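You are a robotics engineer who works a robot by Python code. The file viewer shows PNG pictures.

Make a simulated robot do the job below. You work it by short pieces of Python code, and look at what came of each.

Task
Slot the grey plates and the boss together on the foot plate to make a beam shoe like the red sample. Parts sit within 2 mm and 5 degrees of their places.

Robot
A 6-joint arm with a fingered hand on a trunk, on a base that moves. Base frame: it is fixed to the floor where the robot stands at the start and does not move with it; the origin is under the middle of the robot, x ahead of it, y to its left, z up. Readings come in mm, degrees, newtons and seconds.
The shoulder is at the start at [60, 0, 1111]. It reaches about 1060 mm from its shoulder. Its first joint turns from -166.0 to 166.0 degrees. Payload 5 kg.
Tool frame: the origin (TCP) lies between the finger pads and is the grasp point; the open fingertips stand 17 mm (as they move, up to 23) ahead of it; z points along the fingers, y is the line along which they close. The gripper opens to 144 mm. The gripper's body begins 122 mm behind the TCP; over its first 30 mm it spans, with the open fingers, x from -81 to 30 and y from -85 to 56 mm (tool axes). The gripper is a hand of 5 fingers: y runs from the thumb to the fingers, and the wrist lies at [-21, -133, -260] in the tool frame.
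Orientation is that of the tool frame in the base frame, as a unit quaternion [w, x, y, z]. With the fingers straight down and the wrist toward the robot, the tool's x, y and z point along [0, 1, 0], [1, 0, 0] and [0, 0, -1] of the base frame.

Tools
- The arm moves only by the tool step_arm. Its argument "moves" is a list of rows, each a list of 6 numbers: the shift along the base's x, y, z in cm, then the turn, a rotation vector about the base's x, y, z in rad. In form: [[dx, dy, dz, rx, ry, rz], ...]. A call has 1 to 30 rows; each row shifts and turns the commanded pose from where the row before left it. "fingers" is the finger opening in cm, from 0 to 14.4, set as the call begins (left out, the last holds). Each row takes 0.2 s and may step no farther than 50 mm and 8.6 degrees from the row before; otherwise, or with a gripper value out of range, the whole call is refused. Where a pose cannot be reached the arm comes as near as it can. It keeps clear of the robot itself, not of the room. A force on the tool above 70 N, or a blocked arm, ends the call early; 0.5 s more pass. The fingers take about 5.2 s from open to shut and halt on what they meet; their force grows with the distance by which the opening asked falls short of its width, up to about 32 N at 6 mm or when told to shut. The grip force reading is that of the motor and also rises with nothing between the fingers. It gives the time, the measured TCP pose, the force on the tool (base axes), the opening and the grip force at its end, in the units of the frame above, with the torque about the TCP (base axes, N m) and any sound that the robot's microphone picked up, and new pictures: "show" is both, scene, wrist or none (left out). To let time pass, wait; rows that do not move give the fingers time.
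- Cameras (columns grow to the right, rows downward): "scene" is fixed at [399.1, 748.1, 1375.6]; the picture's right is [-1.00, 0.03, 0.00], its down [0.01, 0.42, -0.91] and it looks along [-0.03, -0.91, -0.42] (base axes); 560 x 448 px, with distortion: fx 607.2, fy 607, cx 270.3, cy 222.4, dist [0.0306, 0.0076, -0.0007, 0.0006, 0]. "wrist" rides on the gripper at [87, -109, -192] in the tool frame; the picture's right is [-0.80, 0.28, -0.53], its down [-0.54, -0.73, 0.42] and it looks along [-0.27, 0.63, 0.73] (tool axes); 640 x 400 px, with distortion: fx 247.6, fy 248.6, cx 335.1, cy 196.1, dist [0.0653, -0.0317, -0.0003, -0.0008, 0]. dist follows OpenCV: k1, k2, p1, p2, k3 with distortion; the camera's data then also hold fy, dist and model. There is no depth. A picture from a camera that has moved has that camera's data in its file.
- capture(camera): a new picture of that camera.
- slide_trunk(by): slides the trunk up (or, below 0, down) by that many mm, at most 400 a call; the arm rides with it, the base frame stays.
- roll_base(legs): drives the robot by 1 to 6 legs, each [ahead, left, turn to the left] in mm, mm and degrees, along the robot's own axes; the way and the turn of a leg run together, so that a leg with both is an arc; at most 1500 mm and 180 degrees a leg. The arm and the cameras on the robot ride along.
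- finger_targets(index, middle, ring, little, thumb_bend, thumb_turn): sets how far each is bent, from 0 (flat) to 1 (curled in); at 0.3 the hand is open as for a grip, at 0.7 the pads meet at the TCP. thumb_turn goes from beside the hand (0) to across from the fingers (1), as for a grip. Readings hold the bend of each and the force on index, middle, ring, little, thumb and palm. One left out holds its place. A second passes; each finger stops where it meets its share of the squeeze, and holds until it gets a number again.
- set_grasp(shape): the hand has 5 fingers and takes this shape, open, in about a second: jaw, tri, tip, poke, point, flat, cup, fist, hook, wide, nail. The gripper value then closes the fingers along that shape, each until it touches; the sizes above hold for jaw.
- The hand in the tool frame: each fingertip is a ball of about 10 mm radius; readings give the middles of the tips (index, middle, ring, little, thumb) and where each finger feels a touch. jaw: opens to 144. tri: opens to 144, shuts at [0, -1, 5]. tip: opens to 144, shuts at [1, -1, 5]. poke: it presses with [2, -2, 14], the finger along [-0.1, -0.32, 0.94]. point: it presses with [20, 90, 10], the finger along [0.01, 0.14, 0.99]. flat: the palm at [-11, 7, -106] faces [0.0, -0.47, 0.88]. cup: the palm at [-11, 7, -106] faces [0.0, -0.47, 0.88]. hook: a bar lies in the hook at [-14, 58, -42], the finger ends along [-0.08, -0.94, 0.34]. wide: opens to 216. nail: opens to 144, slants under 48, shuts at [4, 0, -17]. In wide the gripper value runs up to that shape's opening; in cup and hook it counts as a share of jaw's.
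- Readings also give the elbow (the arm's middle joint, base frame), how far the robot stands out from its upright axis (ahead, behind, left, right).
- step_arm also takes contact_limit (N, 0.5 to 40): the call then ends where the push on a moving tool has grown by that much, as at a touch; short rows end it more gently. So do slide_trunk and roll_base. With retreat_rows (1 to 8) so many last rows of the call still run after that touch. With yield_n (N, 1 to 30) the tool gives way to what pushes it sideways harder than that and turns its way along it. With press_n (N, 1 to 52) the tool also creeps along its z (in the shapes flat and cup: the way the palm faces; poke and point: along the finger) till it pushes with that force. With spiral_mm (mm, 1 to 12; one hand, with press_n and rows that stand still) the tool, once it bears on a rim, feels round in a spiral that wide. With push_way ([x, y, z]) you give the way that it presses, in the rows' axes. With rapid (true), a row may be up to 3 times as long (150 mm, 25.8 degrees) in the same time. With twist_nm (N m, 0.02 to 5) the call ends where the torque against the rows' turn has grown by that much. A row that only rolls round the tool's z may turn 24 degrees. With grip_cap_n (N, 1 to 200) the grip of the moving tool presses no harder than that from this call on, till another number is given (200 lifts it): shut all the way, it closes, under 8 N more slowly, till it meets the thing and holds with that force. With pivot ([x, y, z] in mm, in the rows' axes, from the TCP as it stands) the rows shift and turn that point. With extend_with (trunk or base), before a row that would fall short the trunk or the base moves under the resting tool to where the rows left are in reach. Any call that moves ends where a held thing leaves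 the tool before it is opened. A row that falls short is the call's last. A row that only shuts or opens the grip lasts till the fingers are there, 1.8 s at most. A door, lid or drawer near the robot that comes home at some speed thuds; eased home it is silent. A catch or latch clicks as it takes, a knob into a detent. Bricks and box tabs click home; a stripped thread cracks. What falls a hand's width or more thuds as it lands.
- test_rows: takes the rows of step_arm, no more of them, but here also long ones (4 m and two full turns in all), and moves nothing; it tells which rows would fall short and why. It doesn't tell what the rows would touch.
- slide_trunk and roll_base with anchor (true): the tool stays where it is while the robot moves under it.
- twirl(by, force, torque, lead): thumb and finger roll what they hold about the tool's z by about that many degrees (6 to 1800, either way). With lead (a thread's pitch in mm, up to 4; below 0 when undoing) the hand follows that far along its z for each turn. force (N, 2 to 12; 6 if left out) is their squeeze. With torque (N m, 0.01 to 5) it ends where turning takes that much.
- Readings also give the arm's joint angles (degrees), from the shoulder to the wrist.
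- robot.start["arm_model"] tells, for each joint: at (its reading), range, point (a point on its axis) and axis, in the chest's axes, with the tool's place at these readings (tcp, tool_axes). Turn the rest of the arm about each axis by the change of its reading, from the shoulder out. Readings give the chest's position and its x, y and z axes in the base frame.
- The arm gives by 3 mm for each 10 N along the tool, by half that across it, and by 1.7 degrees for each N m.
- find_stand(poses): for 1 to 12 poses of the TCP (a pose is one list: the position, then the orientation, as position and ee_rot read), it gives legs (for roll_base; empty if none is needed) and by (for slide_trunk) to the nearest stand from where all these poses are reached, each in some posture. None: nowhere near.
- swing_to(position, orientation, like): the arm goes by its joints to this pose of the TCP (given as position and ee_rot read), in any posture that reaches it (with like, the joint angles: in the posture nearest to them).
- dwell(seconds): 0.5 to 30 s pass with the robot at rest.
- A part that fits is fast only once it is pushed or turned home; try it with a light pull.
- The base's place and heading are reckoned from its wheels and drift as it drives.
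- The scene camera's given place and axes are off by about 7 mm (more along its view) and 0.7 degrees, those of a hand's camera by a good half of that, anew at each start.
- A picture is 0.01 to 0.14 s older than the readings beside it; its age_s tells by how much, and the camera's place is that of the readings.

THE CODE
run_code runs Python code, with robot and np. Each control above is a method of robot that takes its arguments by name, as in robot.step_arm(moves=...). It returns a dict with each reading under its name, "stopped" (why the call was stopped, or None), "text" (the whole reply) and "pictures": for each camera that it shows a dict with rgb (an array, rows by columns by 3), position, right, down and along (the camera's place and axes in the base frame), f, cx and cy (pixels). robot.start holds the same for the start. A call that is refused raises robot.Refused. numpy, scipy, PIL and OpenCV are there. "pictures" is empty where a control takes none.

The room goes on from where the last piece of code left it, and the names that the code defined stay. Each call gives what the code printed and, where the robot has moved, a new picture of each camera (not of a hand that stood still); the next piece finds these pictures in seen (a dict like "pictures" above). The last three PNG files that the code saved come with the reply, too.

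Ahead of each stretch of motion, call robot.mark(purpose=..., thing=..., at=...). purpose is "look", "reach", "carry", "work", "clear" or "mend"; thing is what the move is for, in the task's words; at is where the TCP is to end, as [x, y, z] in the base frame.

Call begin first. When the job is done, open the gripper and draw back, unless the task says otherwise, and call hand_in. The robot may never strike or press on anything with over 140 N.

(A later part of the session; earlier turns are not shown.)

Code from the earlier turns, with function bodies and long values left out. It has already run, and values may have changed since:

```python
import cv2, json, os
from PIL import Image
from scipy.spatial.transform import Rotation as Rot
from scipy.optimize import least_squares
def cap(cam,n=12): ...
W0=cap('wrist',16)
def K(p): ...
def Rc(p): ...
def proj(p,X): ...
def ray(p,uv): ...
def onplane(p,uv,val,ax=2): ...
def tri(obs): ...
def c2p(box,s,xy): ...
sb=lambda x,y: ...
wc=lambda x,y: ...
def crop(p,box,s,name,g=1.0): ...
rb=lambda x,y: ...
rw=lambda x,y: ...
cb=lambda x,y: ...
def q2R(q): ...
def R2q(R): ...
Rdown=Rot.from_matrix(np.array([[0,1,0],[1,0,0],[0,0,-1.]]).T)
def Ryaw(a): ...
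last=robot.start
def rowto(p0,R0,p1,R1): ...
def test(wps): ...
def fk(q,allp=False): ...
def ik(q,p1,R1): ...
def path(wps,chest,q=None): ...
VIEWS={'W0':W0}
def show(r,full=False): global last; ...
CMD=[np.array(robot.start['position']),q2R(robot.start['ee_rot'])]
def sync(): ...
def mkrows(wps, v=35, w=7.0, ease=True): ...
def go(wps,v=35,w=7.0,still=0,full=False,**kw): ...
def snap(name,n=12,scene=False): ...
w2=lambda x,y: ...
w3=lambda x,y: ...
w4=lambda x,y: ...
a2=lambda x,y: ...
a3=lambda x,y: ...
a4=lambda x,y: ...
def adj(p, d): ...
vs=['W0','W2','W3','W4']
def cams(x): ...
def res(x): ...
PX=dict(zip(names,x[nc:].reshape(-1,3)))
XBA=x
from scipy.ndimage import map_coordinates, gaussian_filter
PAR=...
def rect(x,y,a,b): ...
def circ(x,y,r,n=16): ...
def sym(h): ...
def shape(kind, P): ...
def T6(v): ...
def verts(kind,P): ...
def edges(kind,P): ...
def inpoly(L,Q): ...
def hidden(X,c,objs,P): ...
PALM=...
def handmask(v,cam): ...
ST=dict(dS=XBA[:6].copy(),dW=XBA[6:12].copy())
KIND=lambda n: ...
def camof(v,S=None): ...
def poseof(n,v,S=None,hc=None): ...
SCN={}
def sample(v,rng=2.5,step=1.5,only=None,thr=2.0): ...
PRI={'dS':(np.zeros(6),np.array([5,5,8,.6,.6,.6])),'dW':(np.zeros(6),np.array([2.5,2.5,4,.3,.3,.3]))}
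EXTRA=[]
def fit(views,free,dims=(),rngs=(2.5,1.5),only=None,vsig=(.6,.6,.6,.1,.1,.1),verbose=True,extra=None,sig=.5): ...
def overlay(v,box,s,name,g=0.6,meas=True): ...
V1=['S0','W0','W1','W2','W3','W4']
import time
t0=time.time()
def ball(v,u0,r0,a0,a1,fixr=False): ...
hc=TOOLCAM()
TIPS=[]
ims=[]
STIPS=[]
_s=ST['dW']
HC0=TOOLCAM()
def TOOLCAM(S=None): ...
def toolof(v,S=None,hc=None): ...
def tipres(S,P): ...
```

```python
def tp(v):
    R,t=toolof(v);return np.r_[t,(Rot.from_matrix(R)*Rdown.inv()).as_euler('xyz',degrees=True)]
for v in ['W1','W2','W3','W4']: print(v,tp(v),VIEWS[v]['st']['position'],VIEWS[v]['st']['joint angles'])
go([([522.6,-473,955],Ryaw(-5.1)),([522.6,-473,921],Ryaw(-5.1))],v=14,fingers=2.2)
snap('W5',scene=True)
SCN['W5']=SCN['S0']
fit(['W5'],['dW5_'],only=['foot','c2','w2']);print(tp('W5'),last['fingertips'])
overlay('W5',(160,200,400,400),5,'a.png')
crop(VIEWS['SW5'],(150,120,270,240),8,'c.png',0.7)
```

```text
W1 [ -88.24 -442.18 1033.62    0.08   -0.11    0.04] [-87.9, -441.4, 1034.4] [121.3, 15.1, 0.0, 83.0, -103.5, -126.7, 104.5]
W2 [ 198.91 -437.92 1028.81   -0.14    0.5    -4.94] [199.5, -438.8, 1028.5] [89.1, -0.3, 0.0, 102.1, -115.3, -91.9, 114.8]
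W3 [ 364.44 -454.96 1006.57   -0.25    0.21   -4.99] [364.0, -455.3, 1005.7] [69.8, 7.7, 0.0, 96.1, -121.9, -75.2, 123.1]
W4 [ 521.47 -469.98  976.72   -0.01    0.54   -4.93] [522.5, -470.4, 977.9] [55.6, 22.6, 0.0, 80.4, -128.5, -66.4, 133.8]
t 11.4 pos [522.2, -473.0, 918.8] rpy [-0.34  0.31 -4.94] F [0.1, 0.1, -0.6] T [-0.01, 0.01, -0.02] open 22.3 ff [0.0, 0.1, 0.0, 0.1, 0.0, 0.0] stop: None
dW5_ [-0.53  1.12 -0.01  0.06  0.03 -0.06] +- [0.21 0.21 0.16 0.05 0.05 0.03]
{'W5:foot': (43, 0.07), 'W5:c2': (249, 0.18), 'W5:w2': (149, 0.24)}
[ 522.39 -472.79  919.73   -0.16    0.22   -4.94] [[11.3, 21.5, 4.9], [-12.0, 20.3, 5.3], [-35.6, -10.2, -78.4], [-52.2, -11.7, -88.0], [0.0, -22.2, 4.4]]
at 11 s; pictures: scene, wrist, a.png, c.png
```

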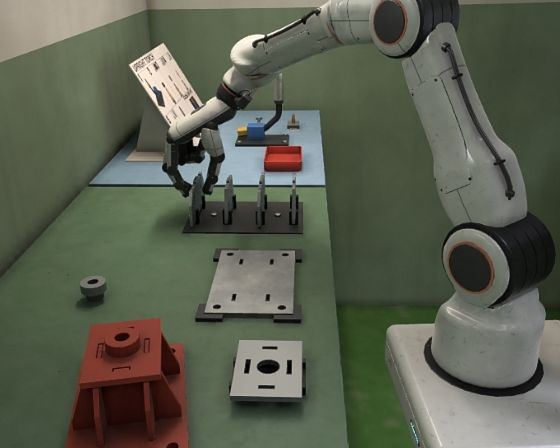

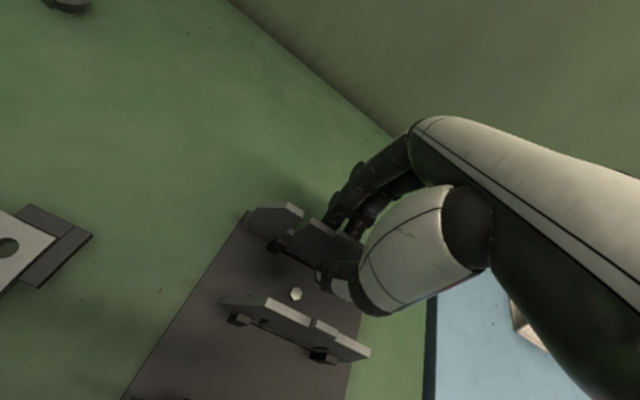

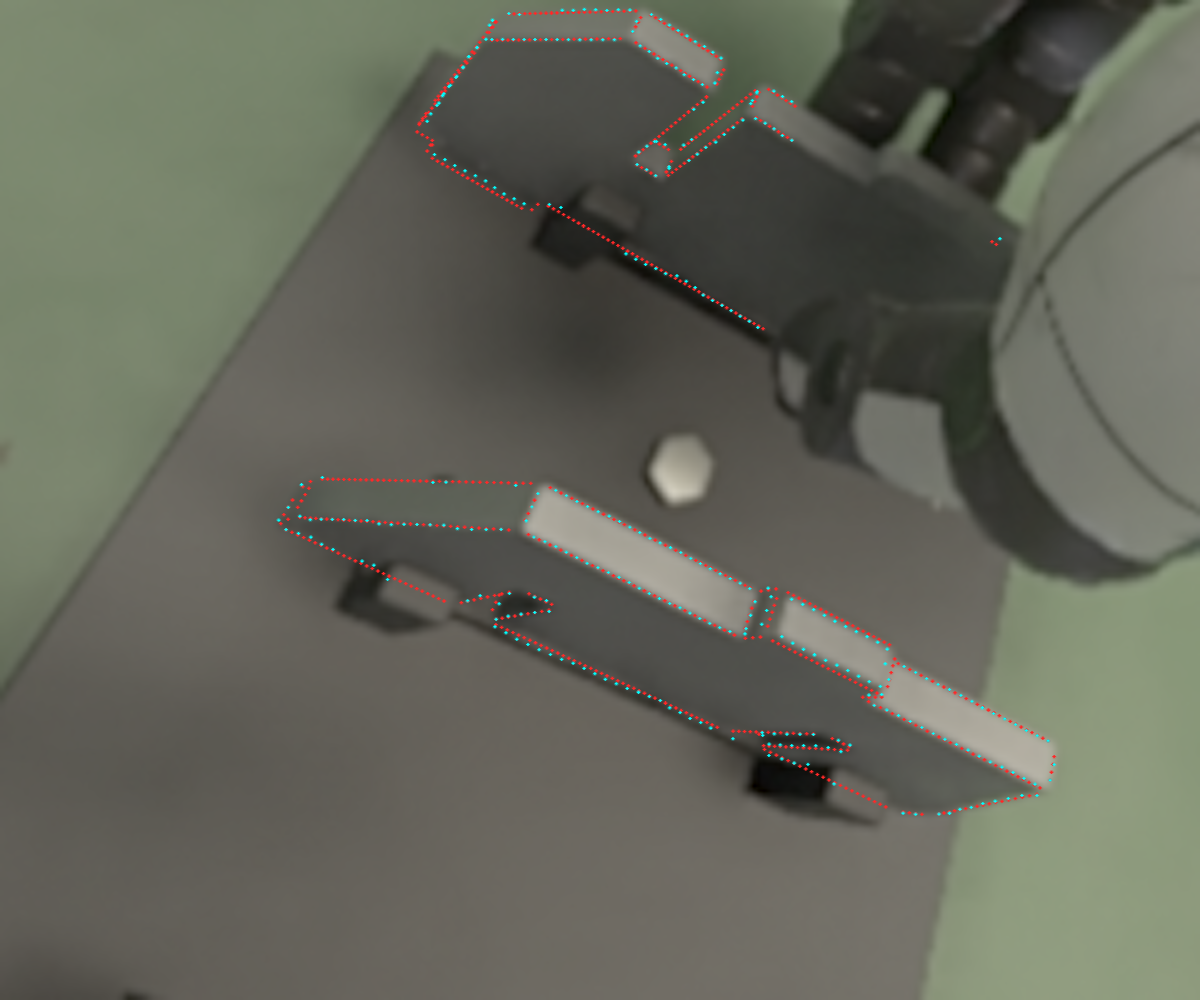

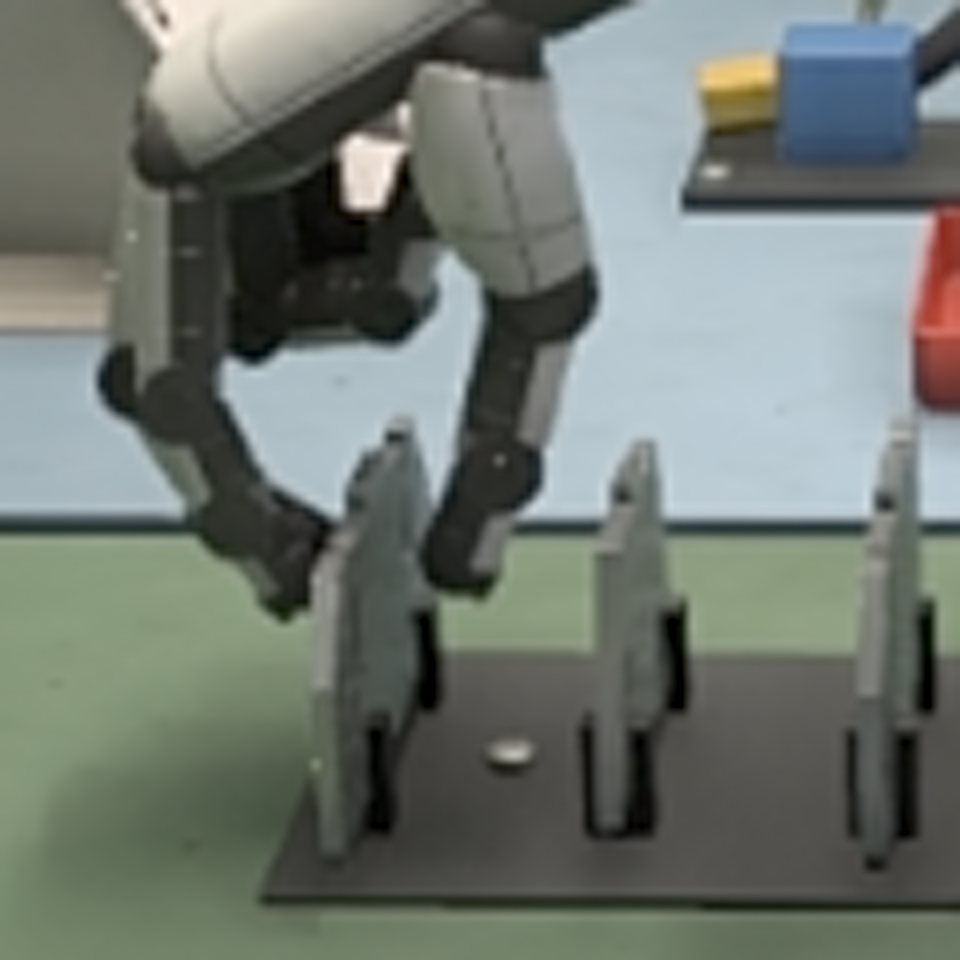

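```python
go([(CMD[0]+[0.6,-0.3,0],CMD[1])],fingers=0,still=6,full=True)
snap('W6',scene=True)
ST['w2_6']=ST['w2'].copy();SCN['W6']=['foot','c1','c2','w1','w2_6'];SCN['SW6']=SCN['W6']
fit(['W6'],['dW6_','w2_6'],only=['foot','c2','w2_6']);print(tp('W6'))
overlay('W6',(160,180,400,380),5,'a.png')
crop(VIEWS['SW6'],(150,120,270,240),8,'c.png',0.7)
```

```text
time_s: 14.0
position: [523.0, -473.4, 920.0]
ee_rot: [0.001, 0.737, 0.676, -0.003]
wrist_force: [1.2, 0.5, 0.0]
mean force: [1.24, -0.47, -0.13]
ft_torque: [0.03, -0.07, -0.07]
opening: 1.6
grip_force: 31.8
shape: tri
bend: [0.7, 0.7, 1.0, 1.0, 0.69, 1.0]
finger forces: [17.5, 12.7, 0.0, 0.0, 28.9, 0.1]
fingertips: [[11.7, 10.5, 6.8], [-12.4, 9.7, 5.2], [-35.7, -6.8, -92.2], [-53.6, -7.4, -99.9], [0.0, -10.4, 4.5]]
touch: [[12.7, 2.5, 5.9], [-12.0, 3.2, 4.4], -, -, [0.7, -3.0, 3.5]]
joint angles: [55.7, 24.8, 0.0, 85.3, -127.5, -59.1, 126.2]
elbow: [163.6, -153.1, 1286.8]
joints allow a turn about the tool's z of: [30.0, -70.0]
trunk travel left (down, up): [-390.0, 200.0]
robot x, y, heading: [0.1, -0.5, -0.0]
stands out: [592.0, 319.0, 319.0, 564.0]
chest position: [1.2, -1.0, 980.1]
chest axes: [[1.0, 0.0, -0.0008], [0.0, 1.0, 0.0011], [0.0008, -0.0011, 1.0]]
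dW6_ [-0.5   1.03 -1.1  -0.01  0.01 -0.02] +- [0.25 0.21 0.24 0.06 0.06 0.04]
w2_6 [ 518.43 -470.64  867.34    0.84    1.88   -4.53] +- [0.71 0.79 1.85 0.41 0.34 0.33]
{'W6:foot': (41, 0.12), 'W6:c2': (242, 0.17), 'W6:w2_6': (146, 0.17)}
[ 523.46 -472.84  920.07   -0.15    0.16   -5.02]
at 14 s; pictures: scene, wrist, a.png, c.png
```

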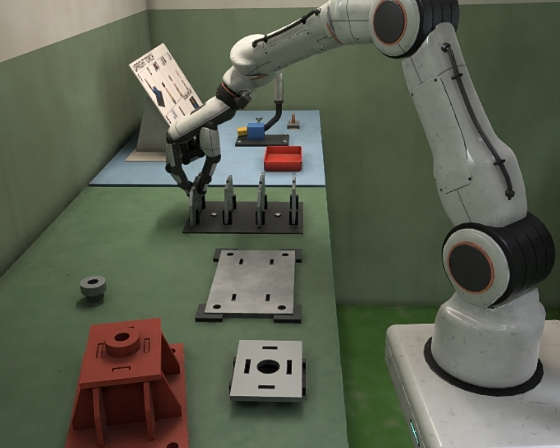

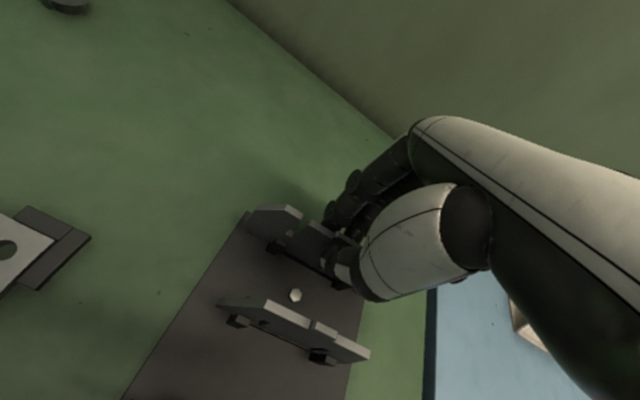

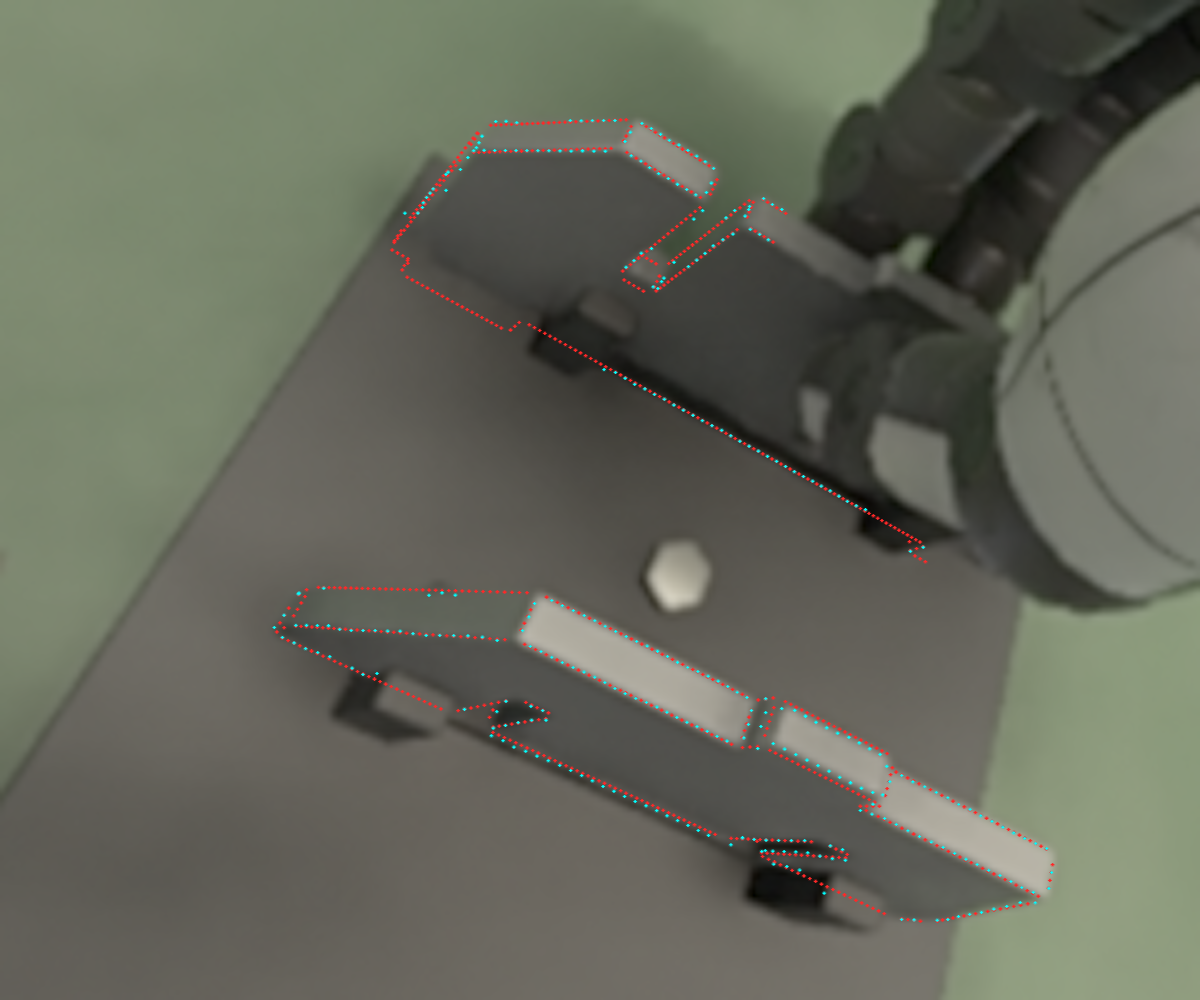

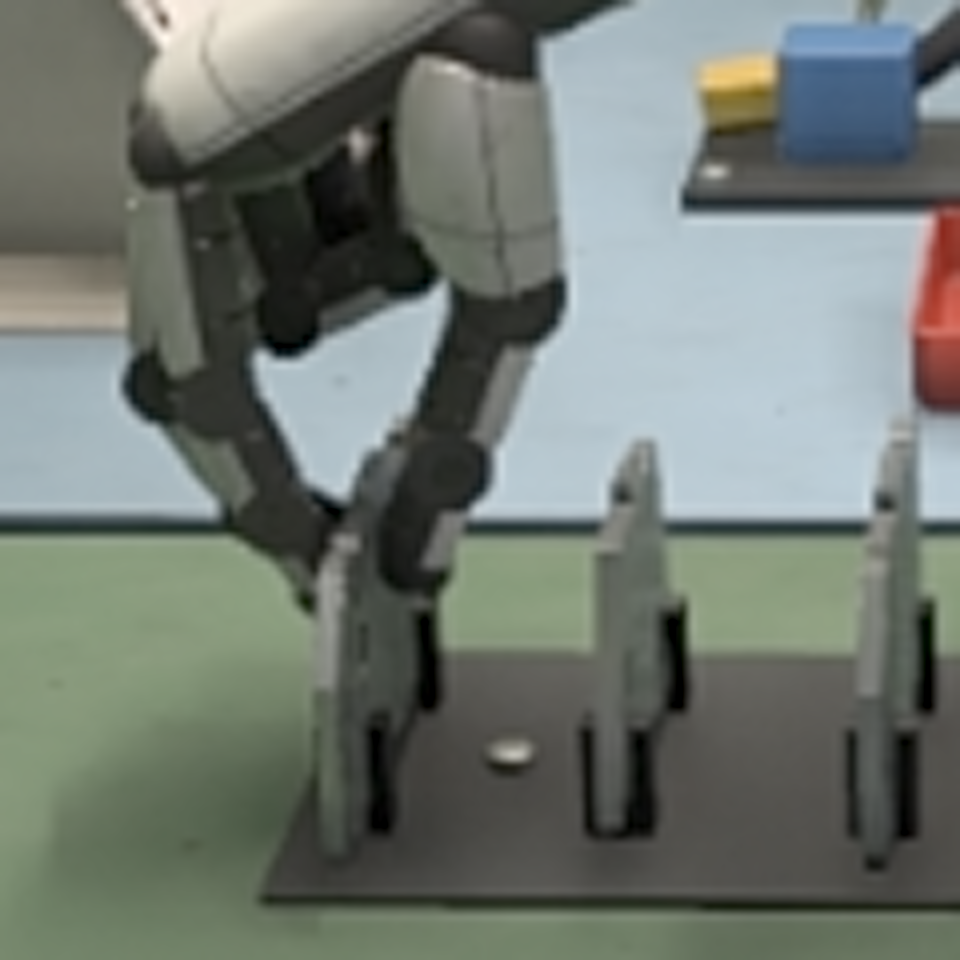

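```python
Rf,tf=T6(ST['foot']);tgt=Rf@[-28,0,56.3]+tf;print(tgt)
robot.mark(purpose='carry',thing='first long grey plate',at=[float(a) for a in tgt.round(1)])
p0=CMD[0].copy()
go([(p0+[0,0,42],CMD[1])],v=10)
go([(p0+[1.5,17,52],CMD[1]),(p0+[13,155,52],CMD[1]),(p0+[8,185,48],CMD[1])],v=30,still=3,full=True)
snap('W7',scene=True)
crop(VIEWS['W7'],(210,180,400,340),6,'a.png',0.6)
crop(VIEWS['SW7'],(130,140,250,260),8,'c.png',0.7)
```

```text
[ 376.71 -170.3   916.87]
t 15.7 pos [524.2, -474.0, 962.7] rpy [-0.34  0.31 -4.94] F [0.9, 0.3, -4.7] T [-0.01, 0.01, -0.02] open 1.5 ff [15.7, 13.1, 0.1, 0.1, 28.6, 0.0] stop: None
time_s: 18.0
position: [531.0, -287.5, 969.8]
ee_rot: [0.0, 0.737, 0.676, -0.004]
wrist_force: [-0.3, 0.3, -4.5]
mean force: [0.16, 0.17, -5.09]
ft_torque: [-0.02, 0.02, -0.01]
opening: 1.5
grip_force: 31.4
shape: tri
bend: [0.7, 0.7, 1.0, 1.0, 0.7, 1.0]
finger forces: [15.5, 13.2, 0.0, 0.1, 28.5, 0.0]
fingertips: [[13.2, 10.0, 5.0], [-12.6, 10.9, 5.7], [-35.7, -6.8, -92.2], [-53.6, -7.4, -99.9], [0.0, -10.4, 4.5]]
touch: [[13.0, 3.2, 4.4], [-12.9, 3.8, 5.2], -, -, [-0.3, -3.1, 3.9]]
joint angles: [41.4, 1.6, 0.0, 108.2, -135.8, -50.5, 139.1]
elbow: [98.7, -34.1, 1335.7]
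joints allow a turn about the tool's z of: [20.0, -120.0]
trunk travel left (down, up): [-390.0, 200.0]
robot x, y, heading: [0.1, -0.5, -0.0]
stands out: [599.0, 319.0, 319.0, 379.0]
chest position: [1.2, -0.4, 980.1]
chest axes: [[1.0, 0.0, -0.0008], [0.0, 1.0, 0.0005], [0.0008, -0.0005, 1.0]]
at 18 s; pictures: scene, wrist, a.png, c.png
```

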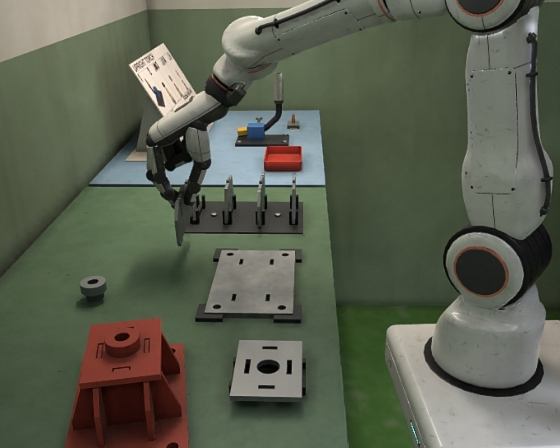

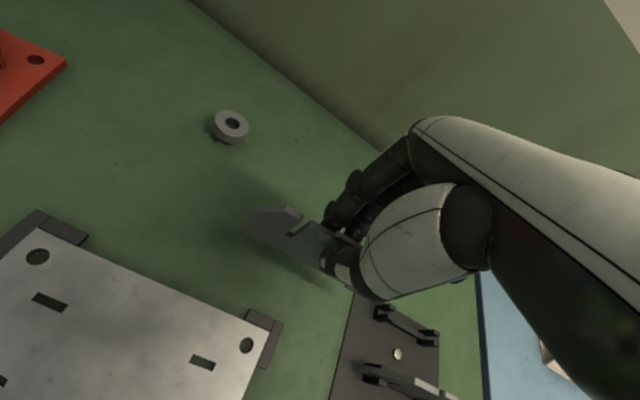

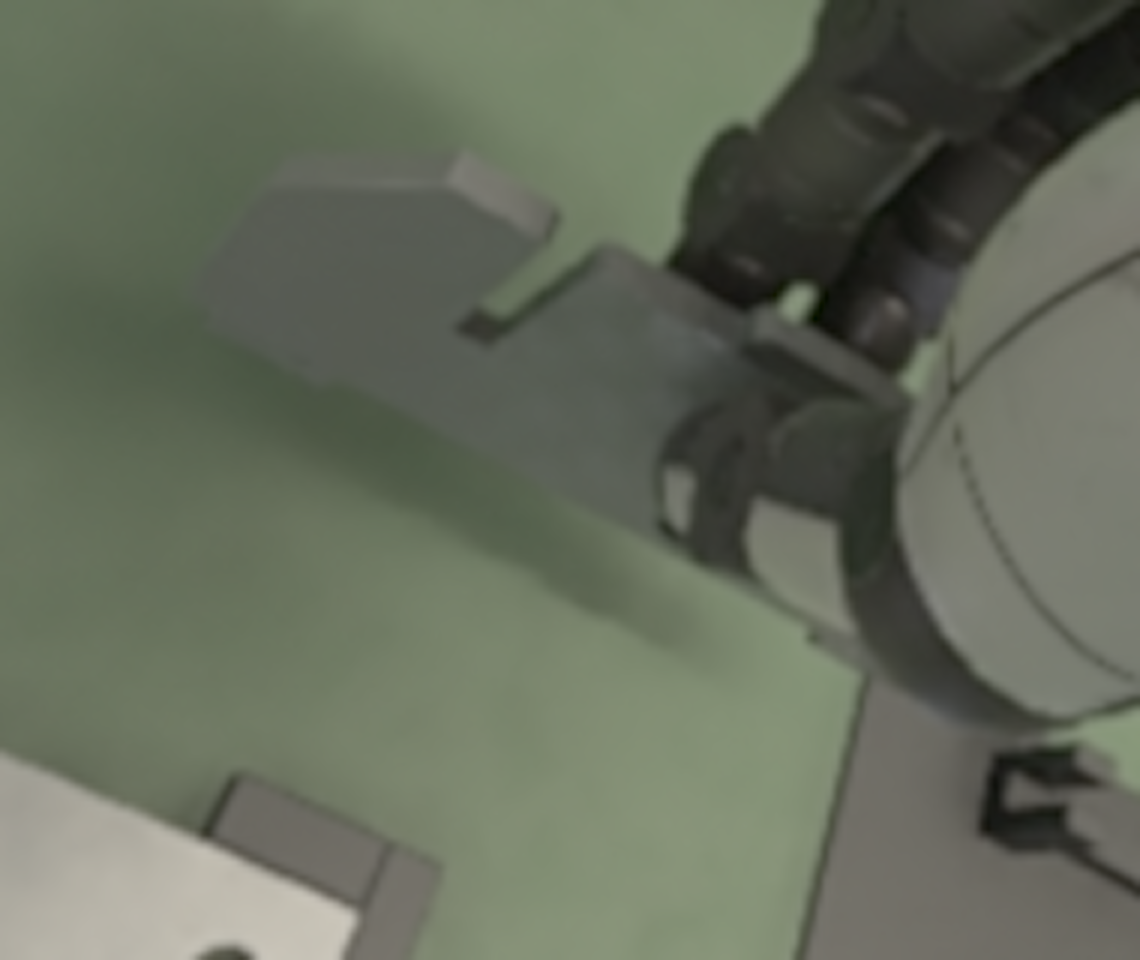

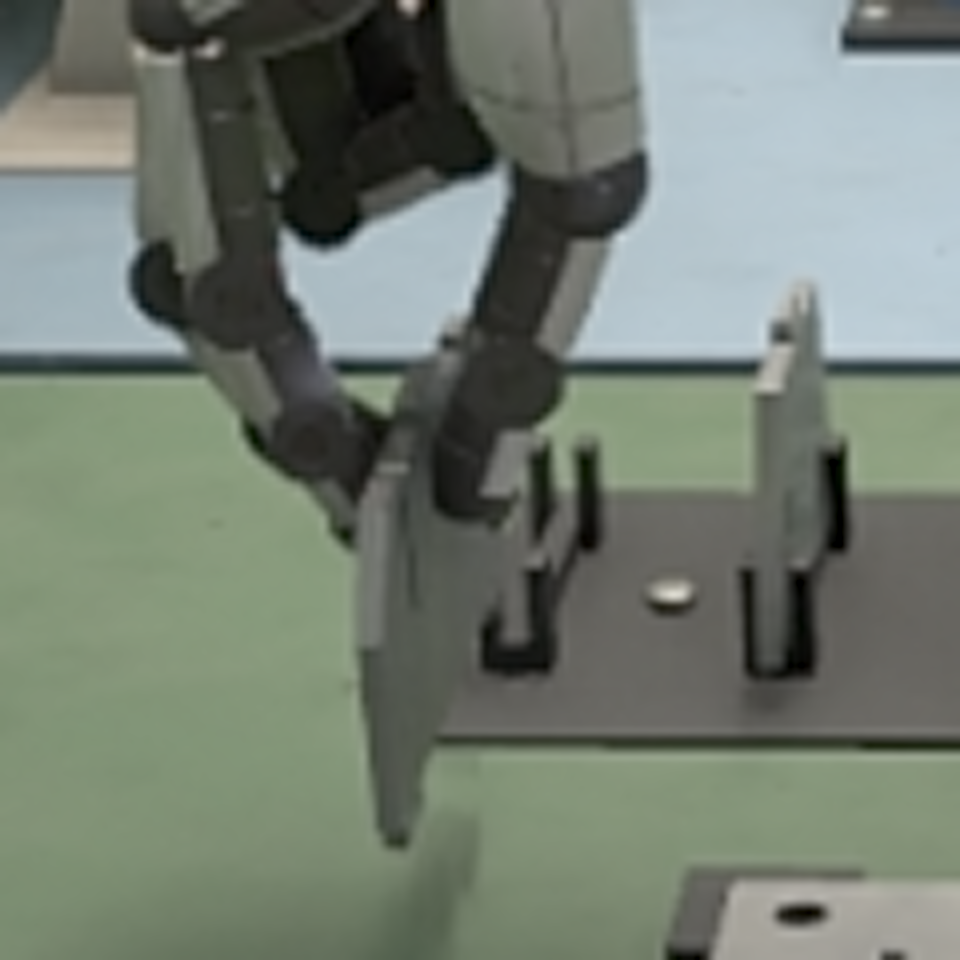

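```python
# objects in the hand are given in a tool frame whose axes match the base when the fingers point down
RD=Rdown.as_matrix()
def poseof(n,v,S=None,hc=None):
    S=S or ST;R,t=T6(S[n])
    if '@' in n: Rt,tt=toolof(v,S);Rt=Rt@RD.T;return Rt@R,Rt@t+tt
    return R,t
def inhand(n,v):
    Rt,tt=toolof(v);Rt=Rt@RD.T;R,t=T6(ST[n]);return np.r_[Rt.T@(t-tt),Rot.from_matrix(Rt.T@R).as_euler('xyz',degrees=True)]
def infoot(n,v,ref='foot'):
    R,t=poseof(n,v);Rf,tf=T6(ST[ref]);return np.r_[Rf.T@(t-tf),Rot.from_matrix(Rf.T@R).as_euler('xyz',degrees=True)]
def capsules(v):
    ft=np.array(VIEWS[v]['st']['fingertips']);C=[]
    for i in(0,1):
        k=np.array([ft[i,0],52,-92.]);j2=np.array([ft[i,0],42+.5*ft[i,1],-38.]);j1=np.array([ft[i,0],20+.75*ft[i,1],-9.])
        C+=[(ft[i],j1,10.),(j1,j2,11.),(j2,k,12.5)]
    j1=np.array([0,-13+.9*ft[4,1],-21.]);j2=np.array([0,-35+.45*ft[4,1],-65.])
    C+=[(ft[4],j1,11.5),(j1,j2,12.5),(j2,np.array([0,-42,-100.]),16)]
    return C
def handmask(v,cam):
    p=VIEWS[v];m=np.zeros(p['rgb'].shape[:2],np.uint8)
    if v[0]=='W':
        pl=PALM.copy()
        if p['st']['opening']<10: pl[7:11]=[(474,272),(392,302),(372,303),(352,284)]
        cv2.fillPoly(m,[pl.astype(np.int32)],1)
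    for poly in p.get('mask',[]): cv2.fillPoly(m,[np.array(poly,np.int32)],1)
    global CURV;CURV=v
    return m
_hid=hidden
def hidden(X,c,objs,P):
    h=_hid(X,c,objs,P);v=CURV
    if 'st' in VIEWS[v]:
        R,t=toolof(v);D=X-c;L=np.linalg.norm(D,axis=1);D=D/L[:,None];mg=2 if v[0]=='W' else 3
        for a,b,r in capsules(v):
            for s in np.linspace(0,1,10):
                q=R@(a+(b-a)*s)+t-c;al=D@q;h|=(np.linalg.norm(q-D*al[:,None],axis=1)<r+mg)&(al<L+3)
    return h
import inspect
ST['w@']=inhand('w2','W6');print(ST['w@'])
SCN['W7']=SCN['SW7']=['foot','c1','c2','w1','w@']
fit(['W7'],['dW7_'],only=['foot','c2'])
ST['w@'][0]-=1;ST['w@'][2]-=1
fit(['W7','SW7'],['w@'],only=['w@'],rngs=(4,3,2,1.5))
fit(['W7'],['dW7_'],['sw','sl'],only=['foot'])
overlay('W7',(210,180,400,340),6,'a.png');overlay('W7',(0,200,300,400),4,'b.png');overlay('SW7',(150,165,230,255),11,'c.png')
```

```text
[  0.17  -0.43 -56.46   0.15  -0.06  -0.31]
dW7_ [-0.25  0.27  0.91  0.03 -0.01 -0.06] +- [0.33 0.32 0.26 0.06 0.06 0.04]
{'W7:foot': (233, 0.14), 'W7:c2': (111, 0.22)}
w@ [ -0.29  -0.55 -56.59   0.16   0.55   1.65] +- [0.2  0.39 0.42 0.36 0.16 0.2 ]
{'W7:w@': (200, 0.22), 'SW7:w@': (133, 0.29)}
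dW7_ [-0.26  0.34  0.79  0.04  0.01 -0.05] +- [0.34 0.38 0.29 0.07 0.07 0.05]
{'sw': (3.22, 0.06), 'sl': (11.13, 0.21)}
{'W7:foot': (233, 0.09)}
at 18 s; pictures: a.png, b.png, c.png
```

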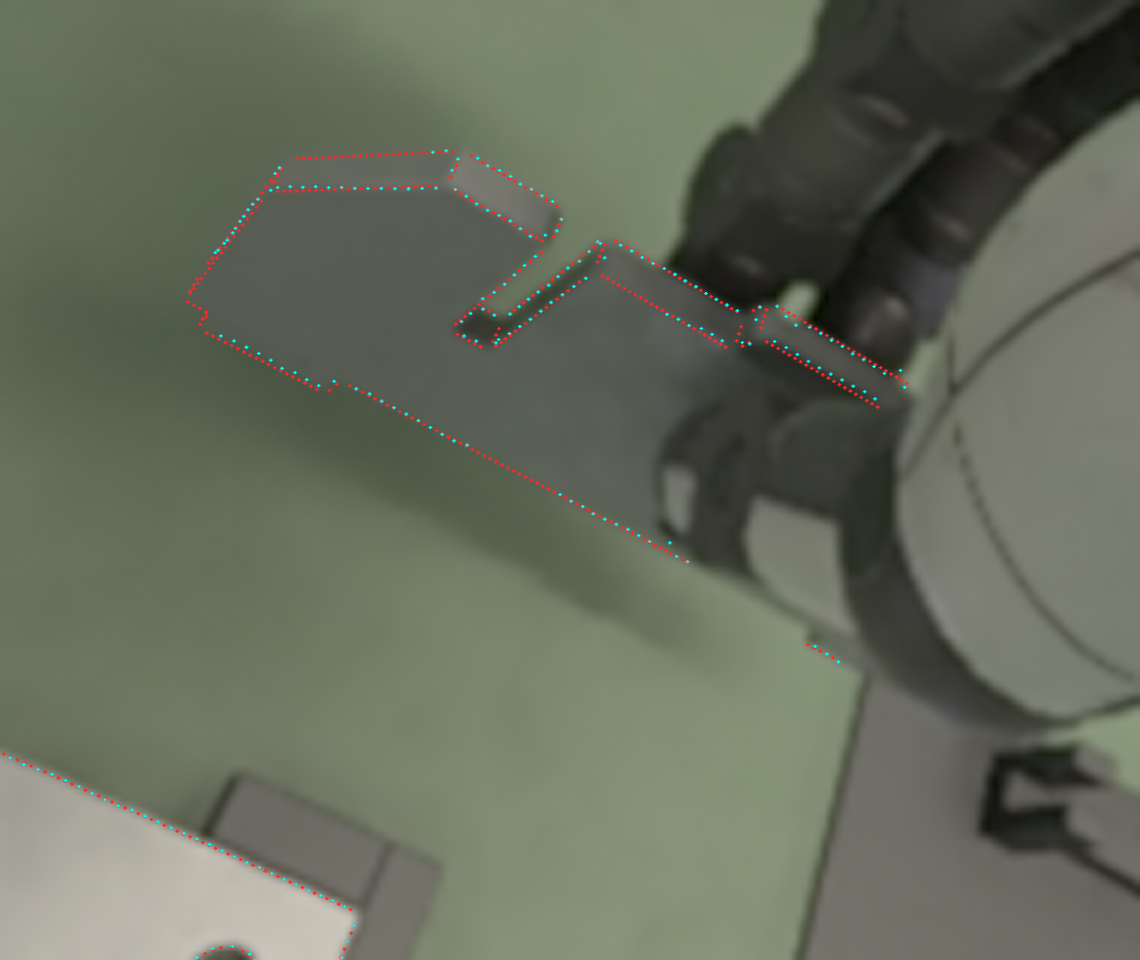

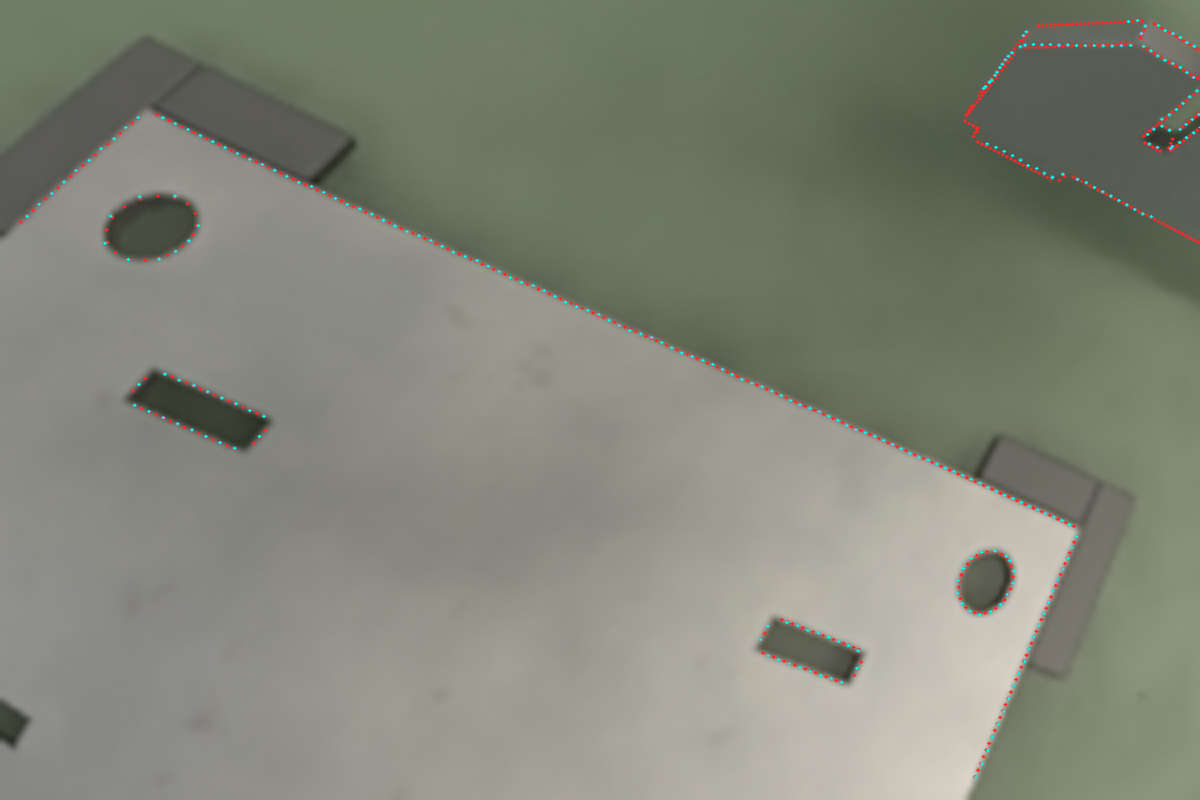

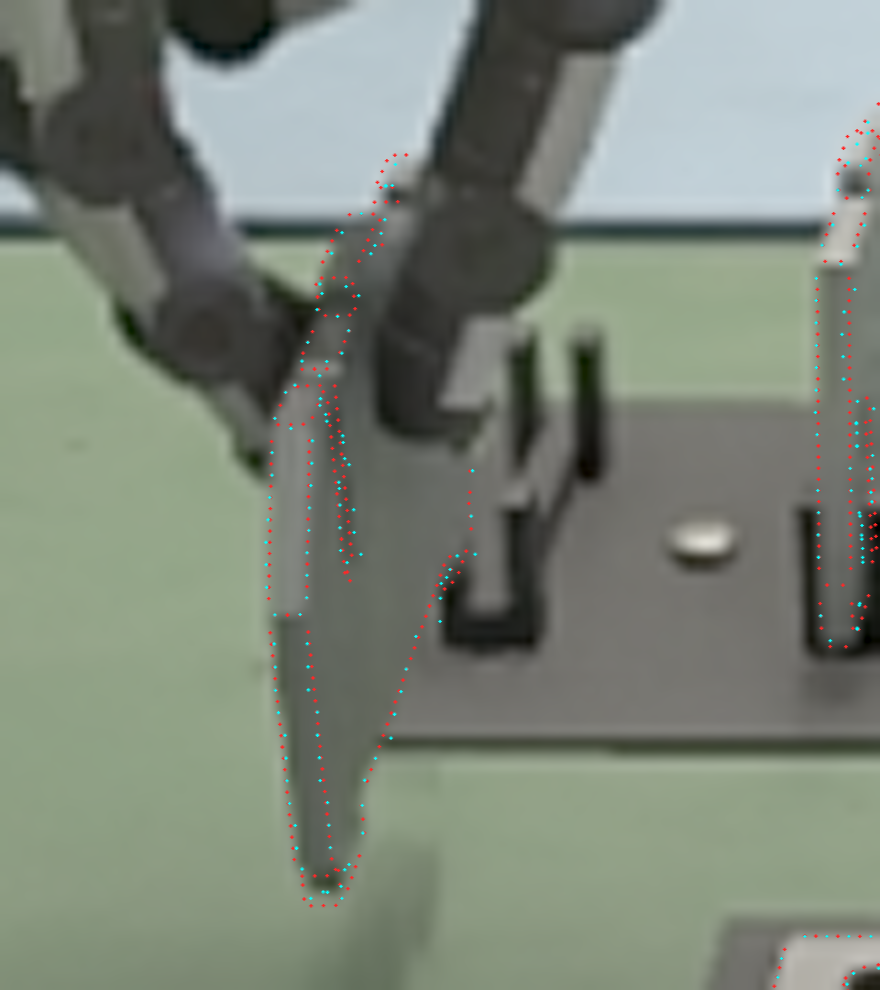

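```python
PAR.update(tc=.7,tl=.7,bc=.7,bl=.7,btl=10.9,btd=6.5)
_verts=verts
def verts(kind,P):
    V=_verts(kind,P)
    if kind in('web','cross'):
        m=V[:,2]>P['H']+1;V[m,0]-=np.sign(V[m,0])*P['tc'];V[m,1]-=np.sign(V[m,1])*P['tl']
        m=V[:,2]<-1;V[m,0]-=np.sign(V[m,0])*P['bc'];V[m,1]-=np.sign(V[m,1])*np.sign(np.abs(V[m,1])-P['sy'])*P['bl']
    return V
def want(n,v,loc,ref='foot'):
    # commanded pose that brings the held part n to loc (in the foot's frame), from view v
    Rf,tf=T6(ST[ref]);Rl,tl=T6(np.array(loc,float));Rg,tg=Rf@Rl,Rf@tl+tf
    R,t=poseof(n,v);Rt,tt=toolof(v);dR=Rg@R.T;tt2=dR@(tt-t)+tg
    c=VIEWS[v]['cmd'];return c[0]+tt2-tt,Rot.from_matrix(dR)*c[1]
def snap(name,n=12,scene=True):
    p=cap('wrist',n);p['st']=last;p['cmd']=(CMD[0].copy(),CMD[1]);VIEWS[name]=p
    if scene: s=cap('scene',4);s['st']=last;VIEWS['S'+name]=s
    return p
VIEWS['W7']['cmd']=(CMD[0].copy(),CMD[1])
p1,R1=want('w@','W7',[-28.05,0,14,0,0,0]);print(p1,tp('W7'),CMD[0])
go([(p1+[12,-10,20],R1),(p1,R1)],v=28,still=3,full=False)
snap('W8');SCN['W8']=SCN['SW8']=SCN['W7']
fit(['W8'],['dW8_'],only=['foot'])
fit(['W8','SW8'],['dW8_','w@'],only=['foot','w@'])
print(infoot('w@','W8'),tp('W8'))
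overlay('W8',(170,130,410,330),5,'a.png');overlay('SW8',(225,205,305,305),10,'c.png');crop(VIEWS['W8'],(0,0,320,260),4,'b.png',.6)
```

```text
[ 376.89 -170.21  929.96] [ 530.8  -287.66  970.19   -0.31    0.25   -4.97] [ 531.2 -288.3  969. ]
t 20.6 pos [404.4, -193.8, 951.3] rpy [-0.13 -0.66 -6.48] F [0.8, 0.0, -5.6] T [0.02, 0.01, -0.02] open 1.6 ff [14.9, 13.0, 0.0, 0.1, 27.9, 0.0] stop: None
dW8_ [ 1.34  1.77 -0.12 -0.05  0.13 -0.14] +- [0.39 0.3  0.15 0.05 0.07 0.04]
{'W8:foot': (374, 0.11)}
dW8_ [ 1.45  1.68 -0.09 -0.07  0.1  -0.14] +- [0.37 0.28 0.15 0.05 0.06 0.04]
w@ [ -0.87  -1.05 -55.66  -0.08   0.78   0.85] +- [0.16 0.23 0.34 0.23 0.11 0.14]
{'W8:foot': (374, 0.11), 'W8:w@': (225, 0.16), 'SW8:foot': (267, 0.1), 'SW8:w@': (139, 0.26)}
[  1.31 -22.41  35.73  -0.28   0.15  -0.68] [ 404.34 -193.99  951.96   -0.19   -0.63   -6.53]
at 21 s; pictures: scene, wrist, a.png, c.png, b.png
```

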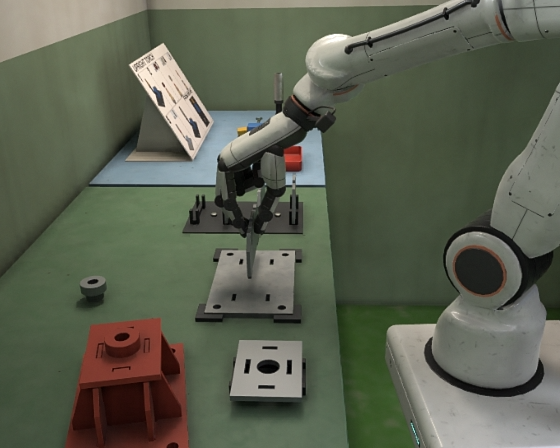

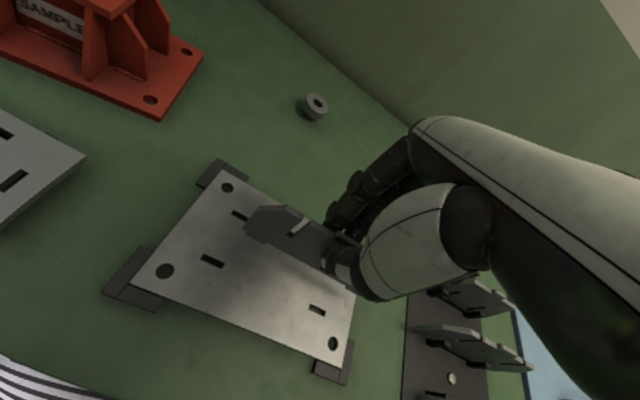

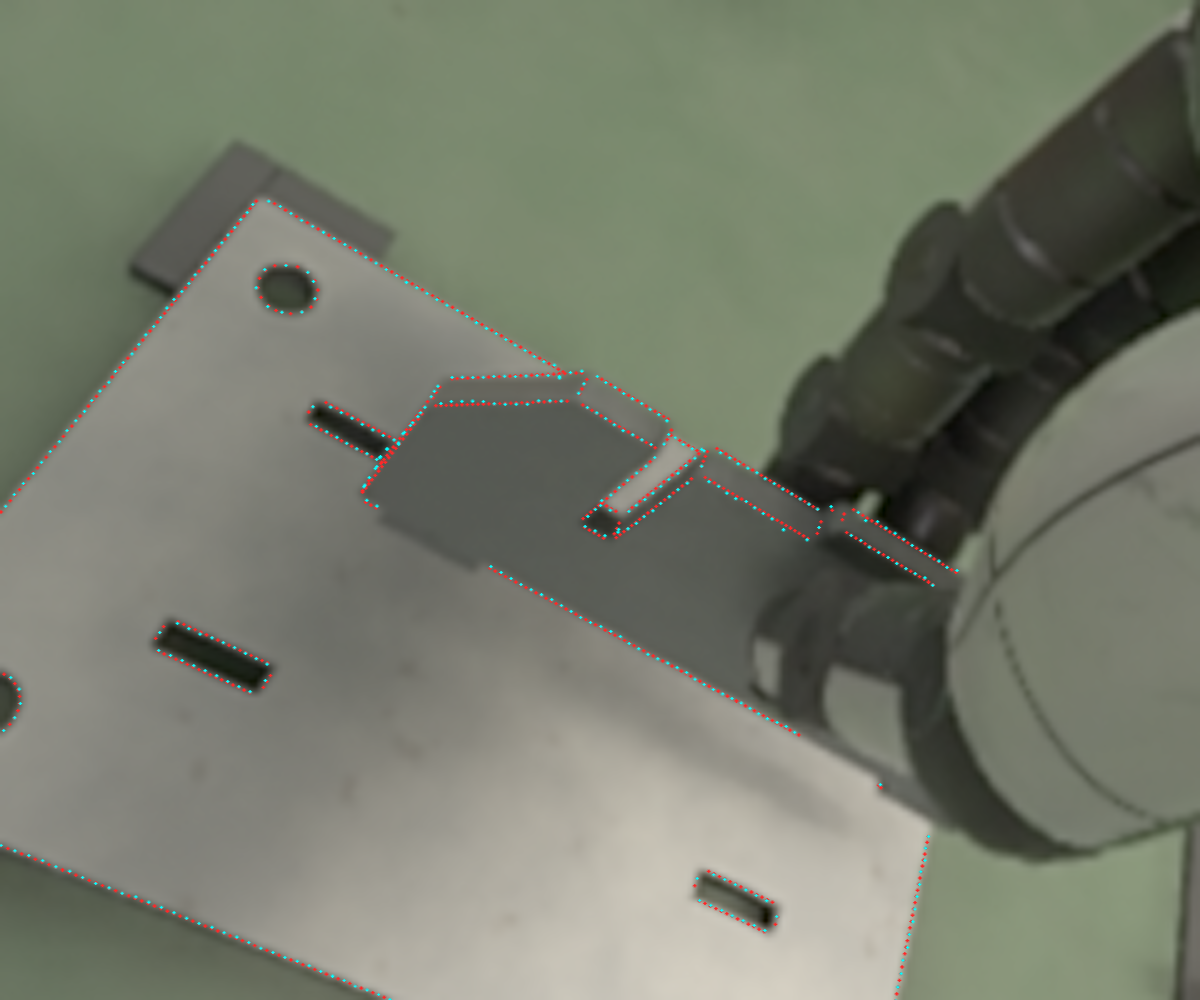

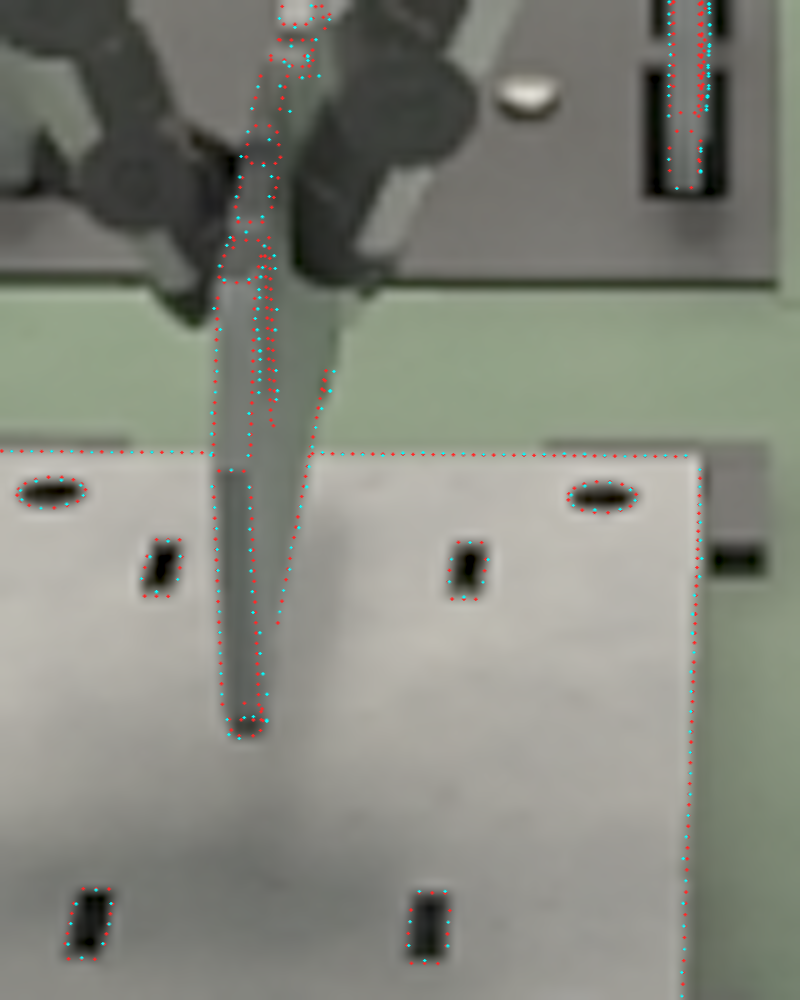

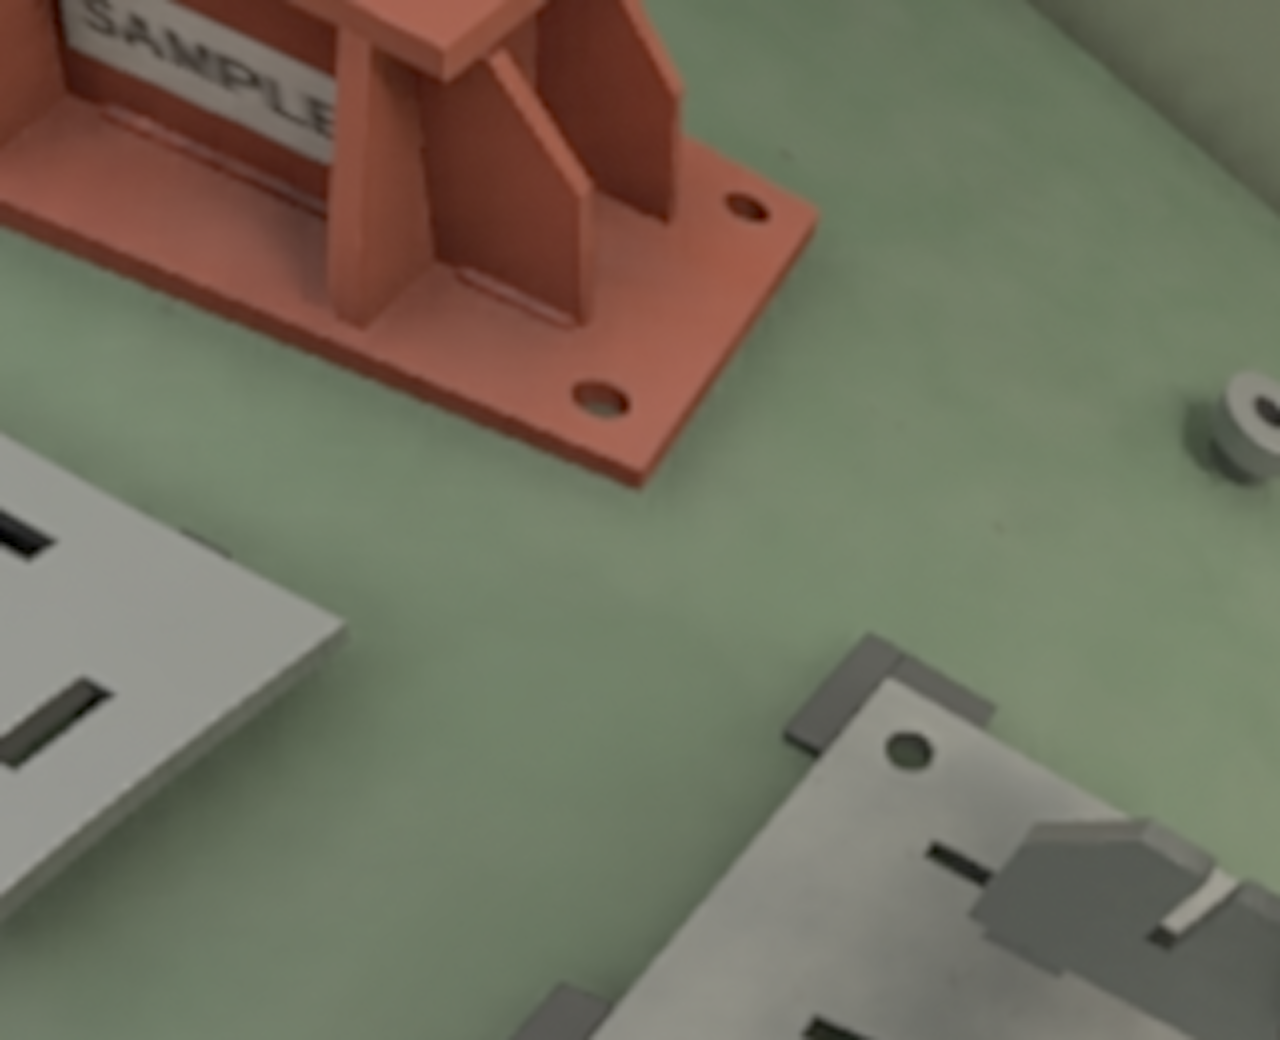

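```python
print(last['text']);print(CMD[0],p1)
test([(p1,R1)])
p2,R2=want('w@','W8',[28.05,0,0,0,0,0]);print(p2-CMD[0]+last['position'])
test([(p2-CMD[0]+last['position'],R2)])
```

```text
time_s: 20.6
position: [404.4, -193.8, 951.3]
ee_rot: [0.005, 0.746, 0.666, 0.003]
wrist_force: [0.8, 0.0, -5.6]
ft_torque: [0.02, 0.01, -0.02]
opening: 1.6
grip_force: 32.1
shape: tri
bend: [0.7, 0.7, 1.0, 1.0, 0.7, 1.0]
finger forces: [14.9, 13.0, 0.0, 0.1, 27.9, 0.0]
fingertips: [[11.0, 10.3, 6.6], [-12.6, 10.9, 5.7], [-34.9, -6.7, -93.6], [-53.6, -7.4, -99.9], [0.2, -9.7, 3.6]]
touch: [[11.0, 2.7, 4.8], [-13.5, 2.7, 4.7], -, -, [0.2, -3.2, 3.6]]
joint angles: [44.0, -24.4, 0.0, 135.1, -133.9, -49.8, 136.2]
elbow: [-21.0, 75.9, 1320.1]
out of reach, approached as far as the arm can: row 7 (row 7: the arm would meet the robot's body; short by 7.0 mm and 0.0 degrees)
joints allow a turn about the tool's z of: [0.0, -210.0]
trunk travel left (down, up): [-390.0, 200.0]
robot x, y, heading: [0.1, -0.5, -0.0]
stands out: [472.0, 319.0, 319.0, 319.0]
chest position: [0.2, -0.3, 981.0]
chest axes: [[1.0, 0.0, -0.0002], [0.0, 1.0, 0.0], [0.0002, 0.0, 1.0]]
[ 376.89 -170.21  929.96] [ 376.89 -170.21  929.96]
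would fall short: row 1 (row 1: the arm would meet the robot's body; short by 41.0 mm and 0.0 degrees; the last pose is in reach with the trunk moved by -350.0 mm; with extend_with the robot looks for a place from which the rows are in reach)
fingertips at the last pose, as now bent (base frame): [[389.0, -159.0, 924.0], [387.0, -182.0, 925.0], [365.0, -203.0, 1023.0], [362.0, -221.0, 1030.0], [368.0, -168.0, 926.0]]
[ 432.82 -174.07  915.58]
every row is in reach
fingertips at the last pose, as now bent (base frame): [[445.0, -163.0, 910.0], [443.0, -186.0, 911.0], [421.0, -207.0, 1008.0], [418.0, -225.0, 1015.0], [424.0, -172.0, 912.0]]
at 21 s; pictures: scene, wrist
```

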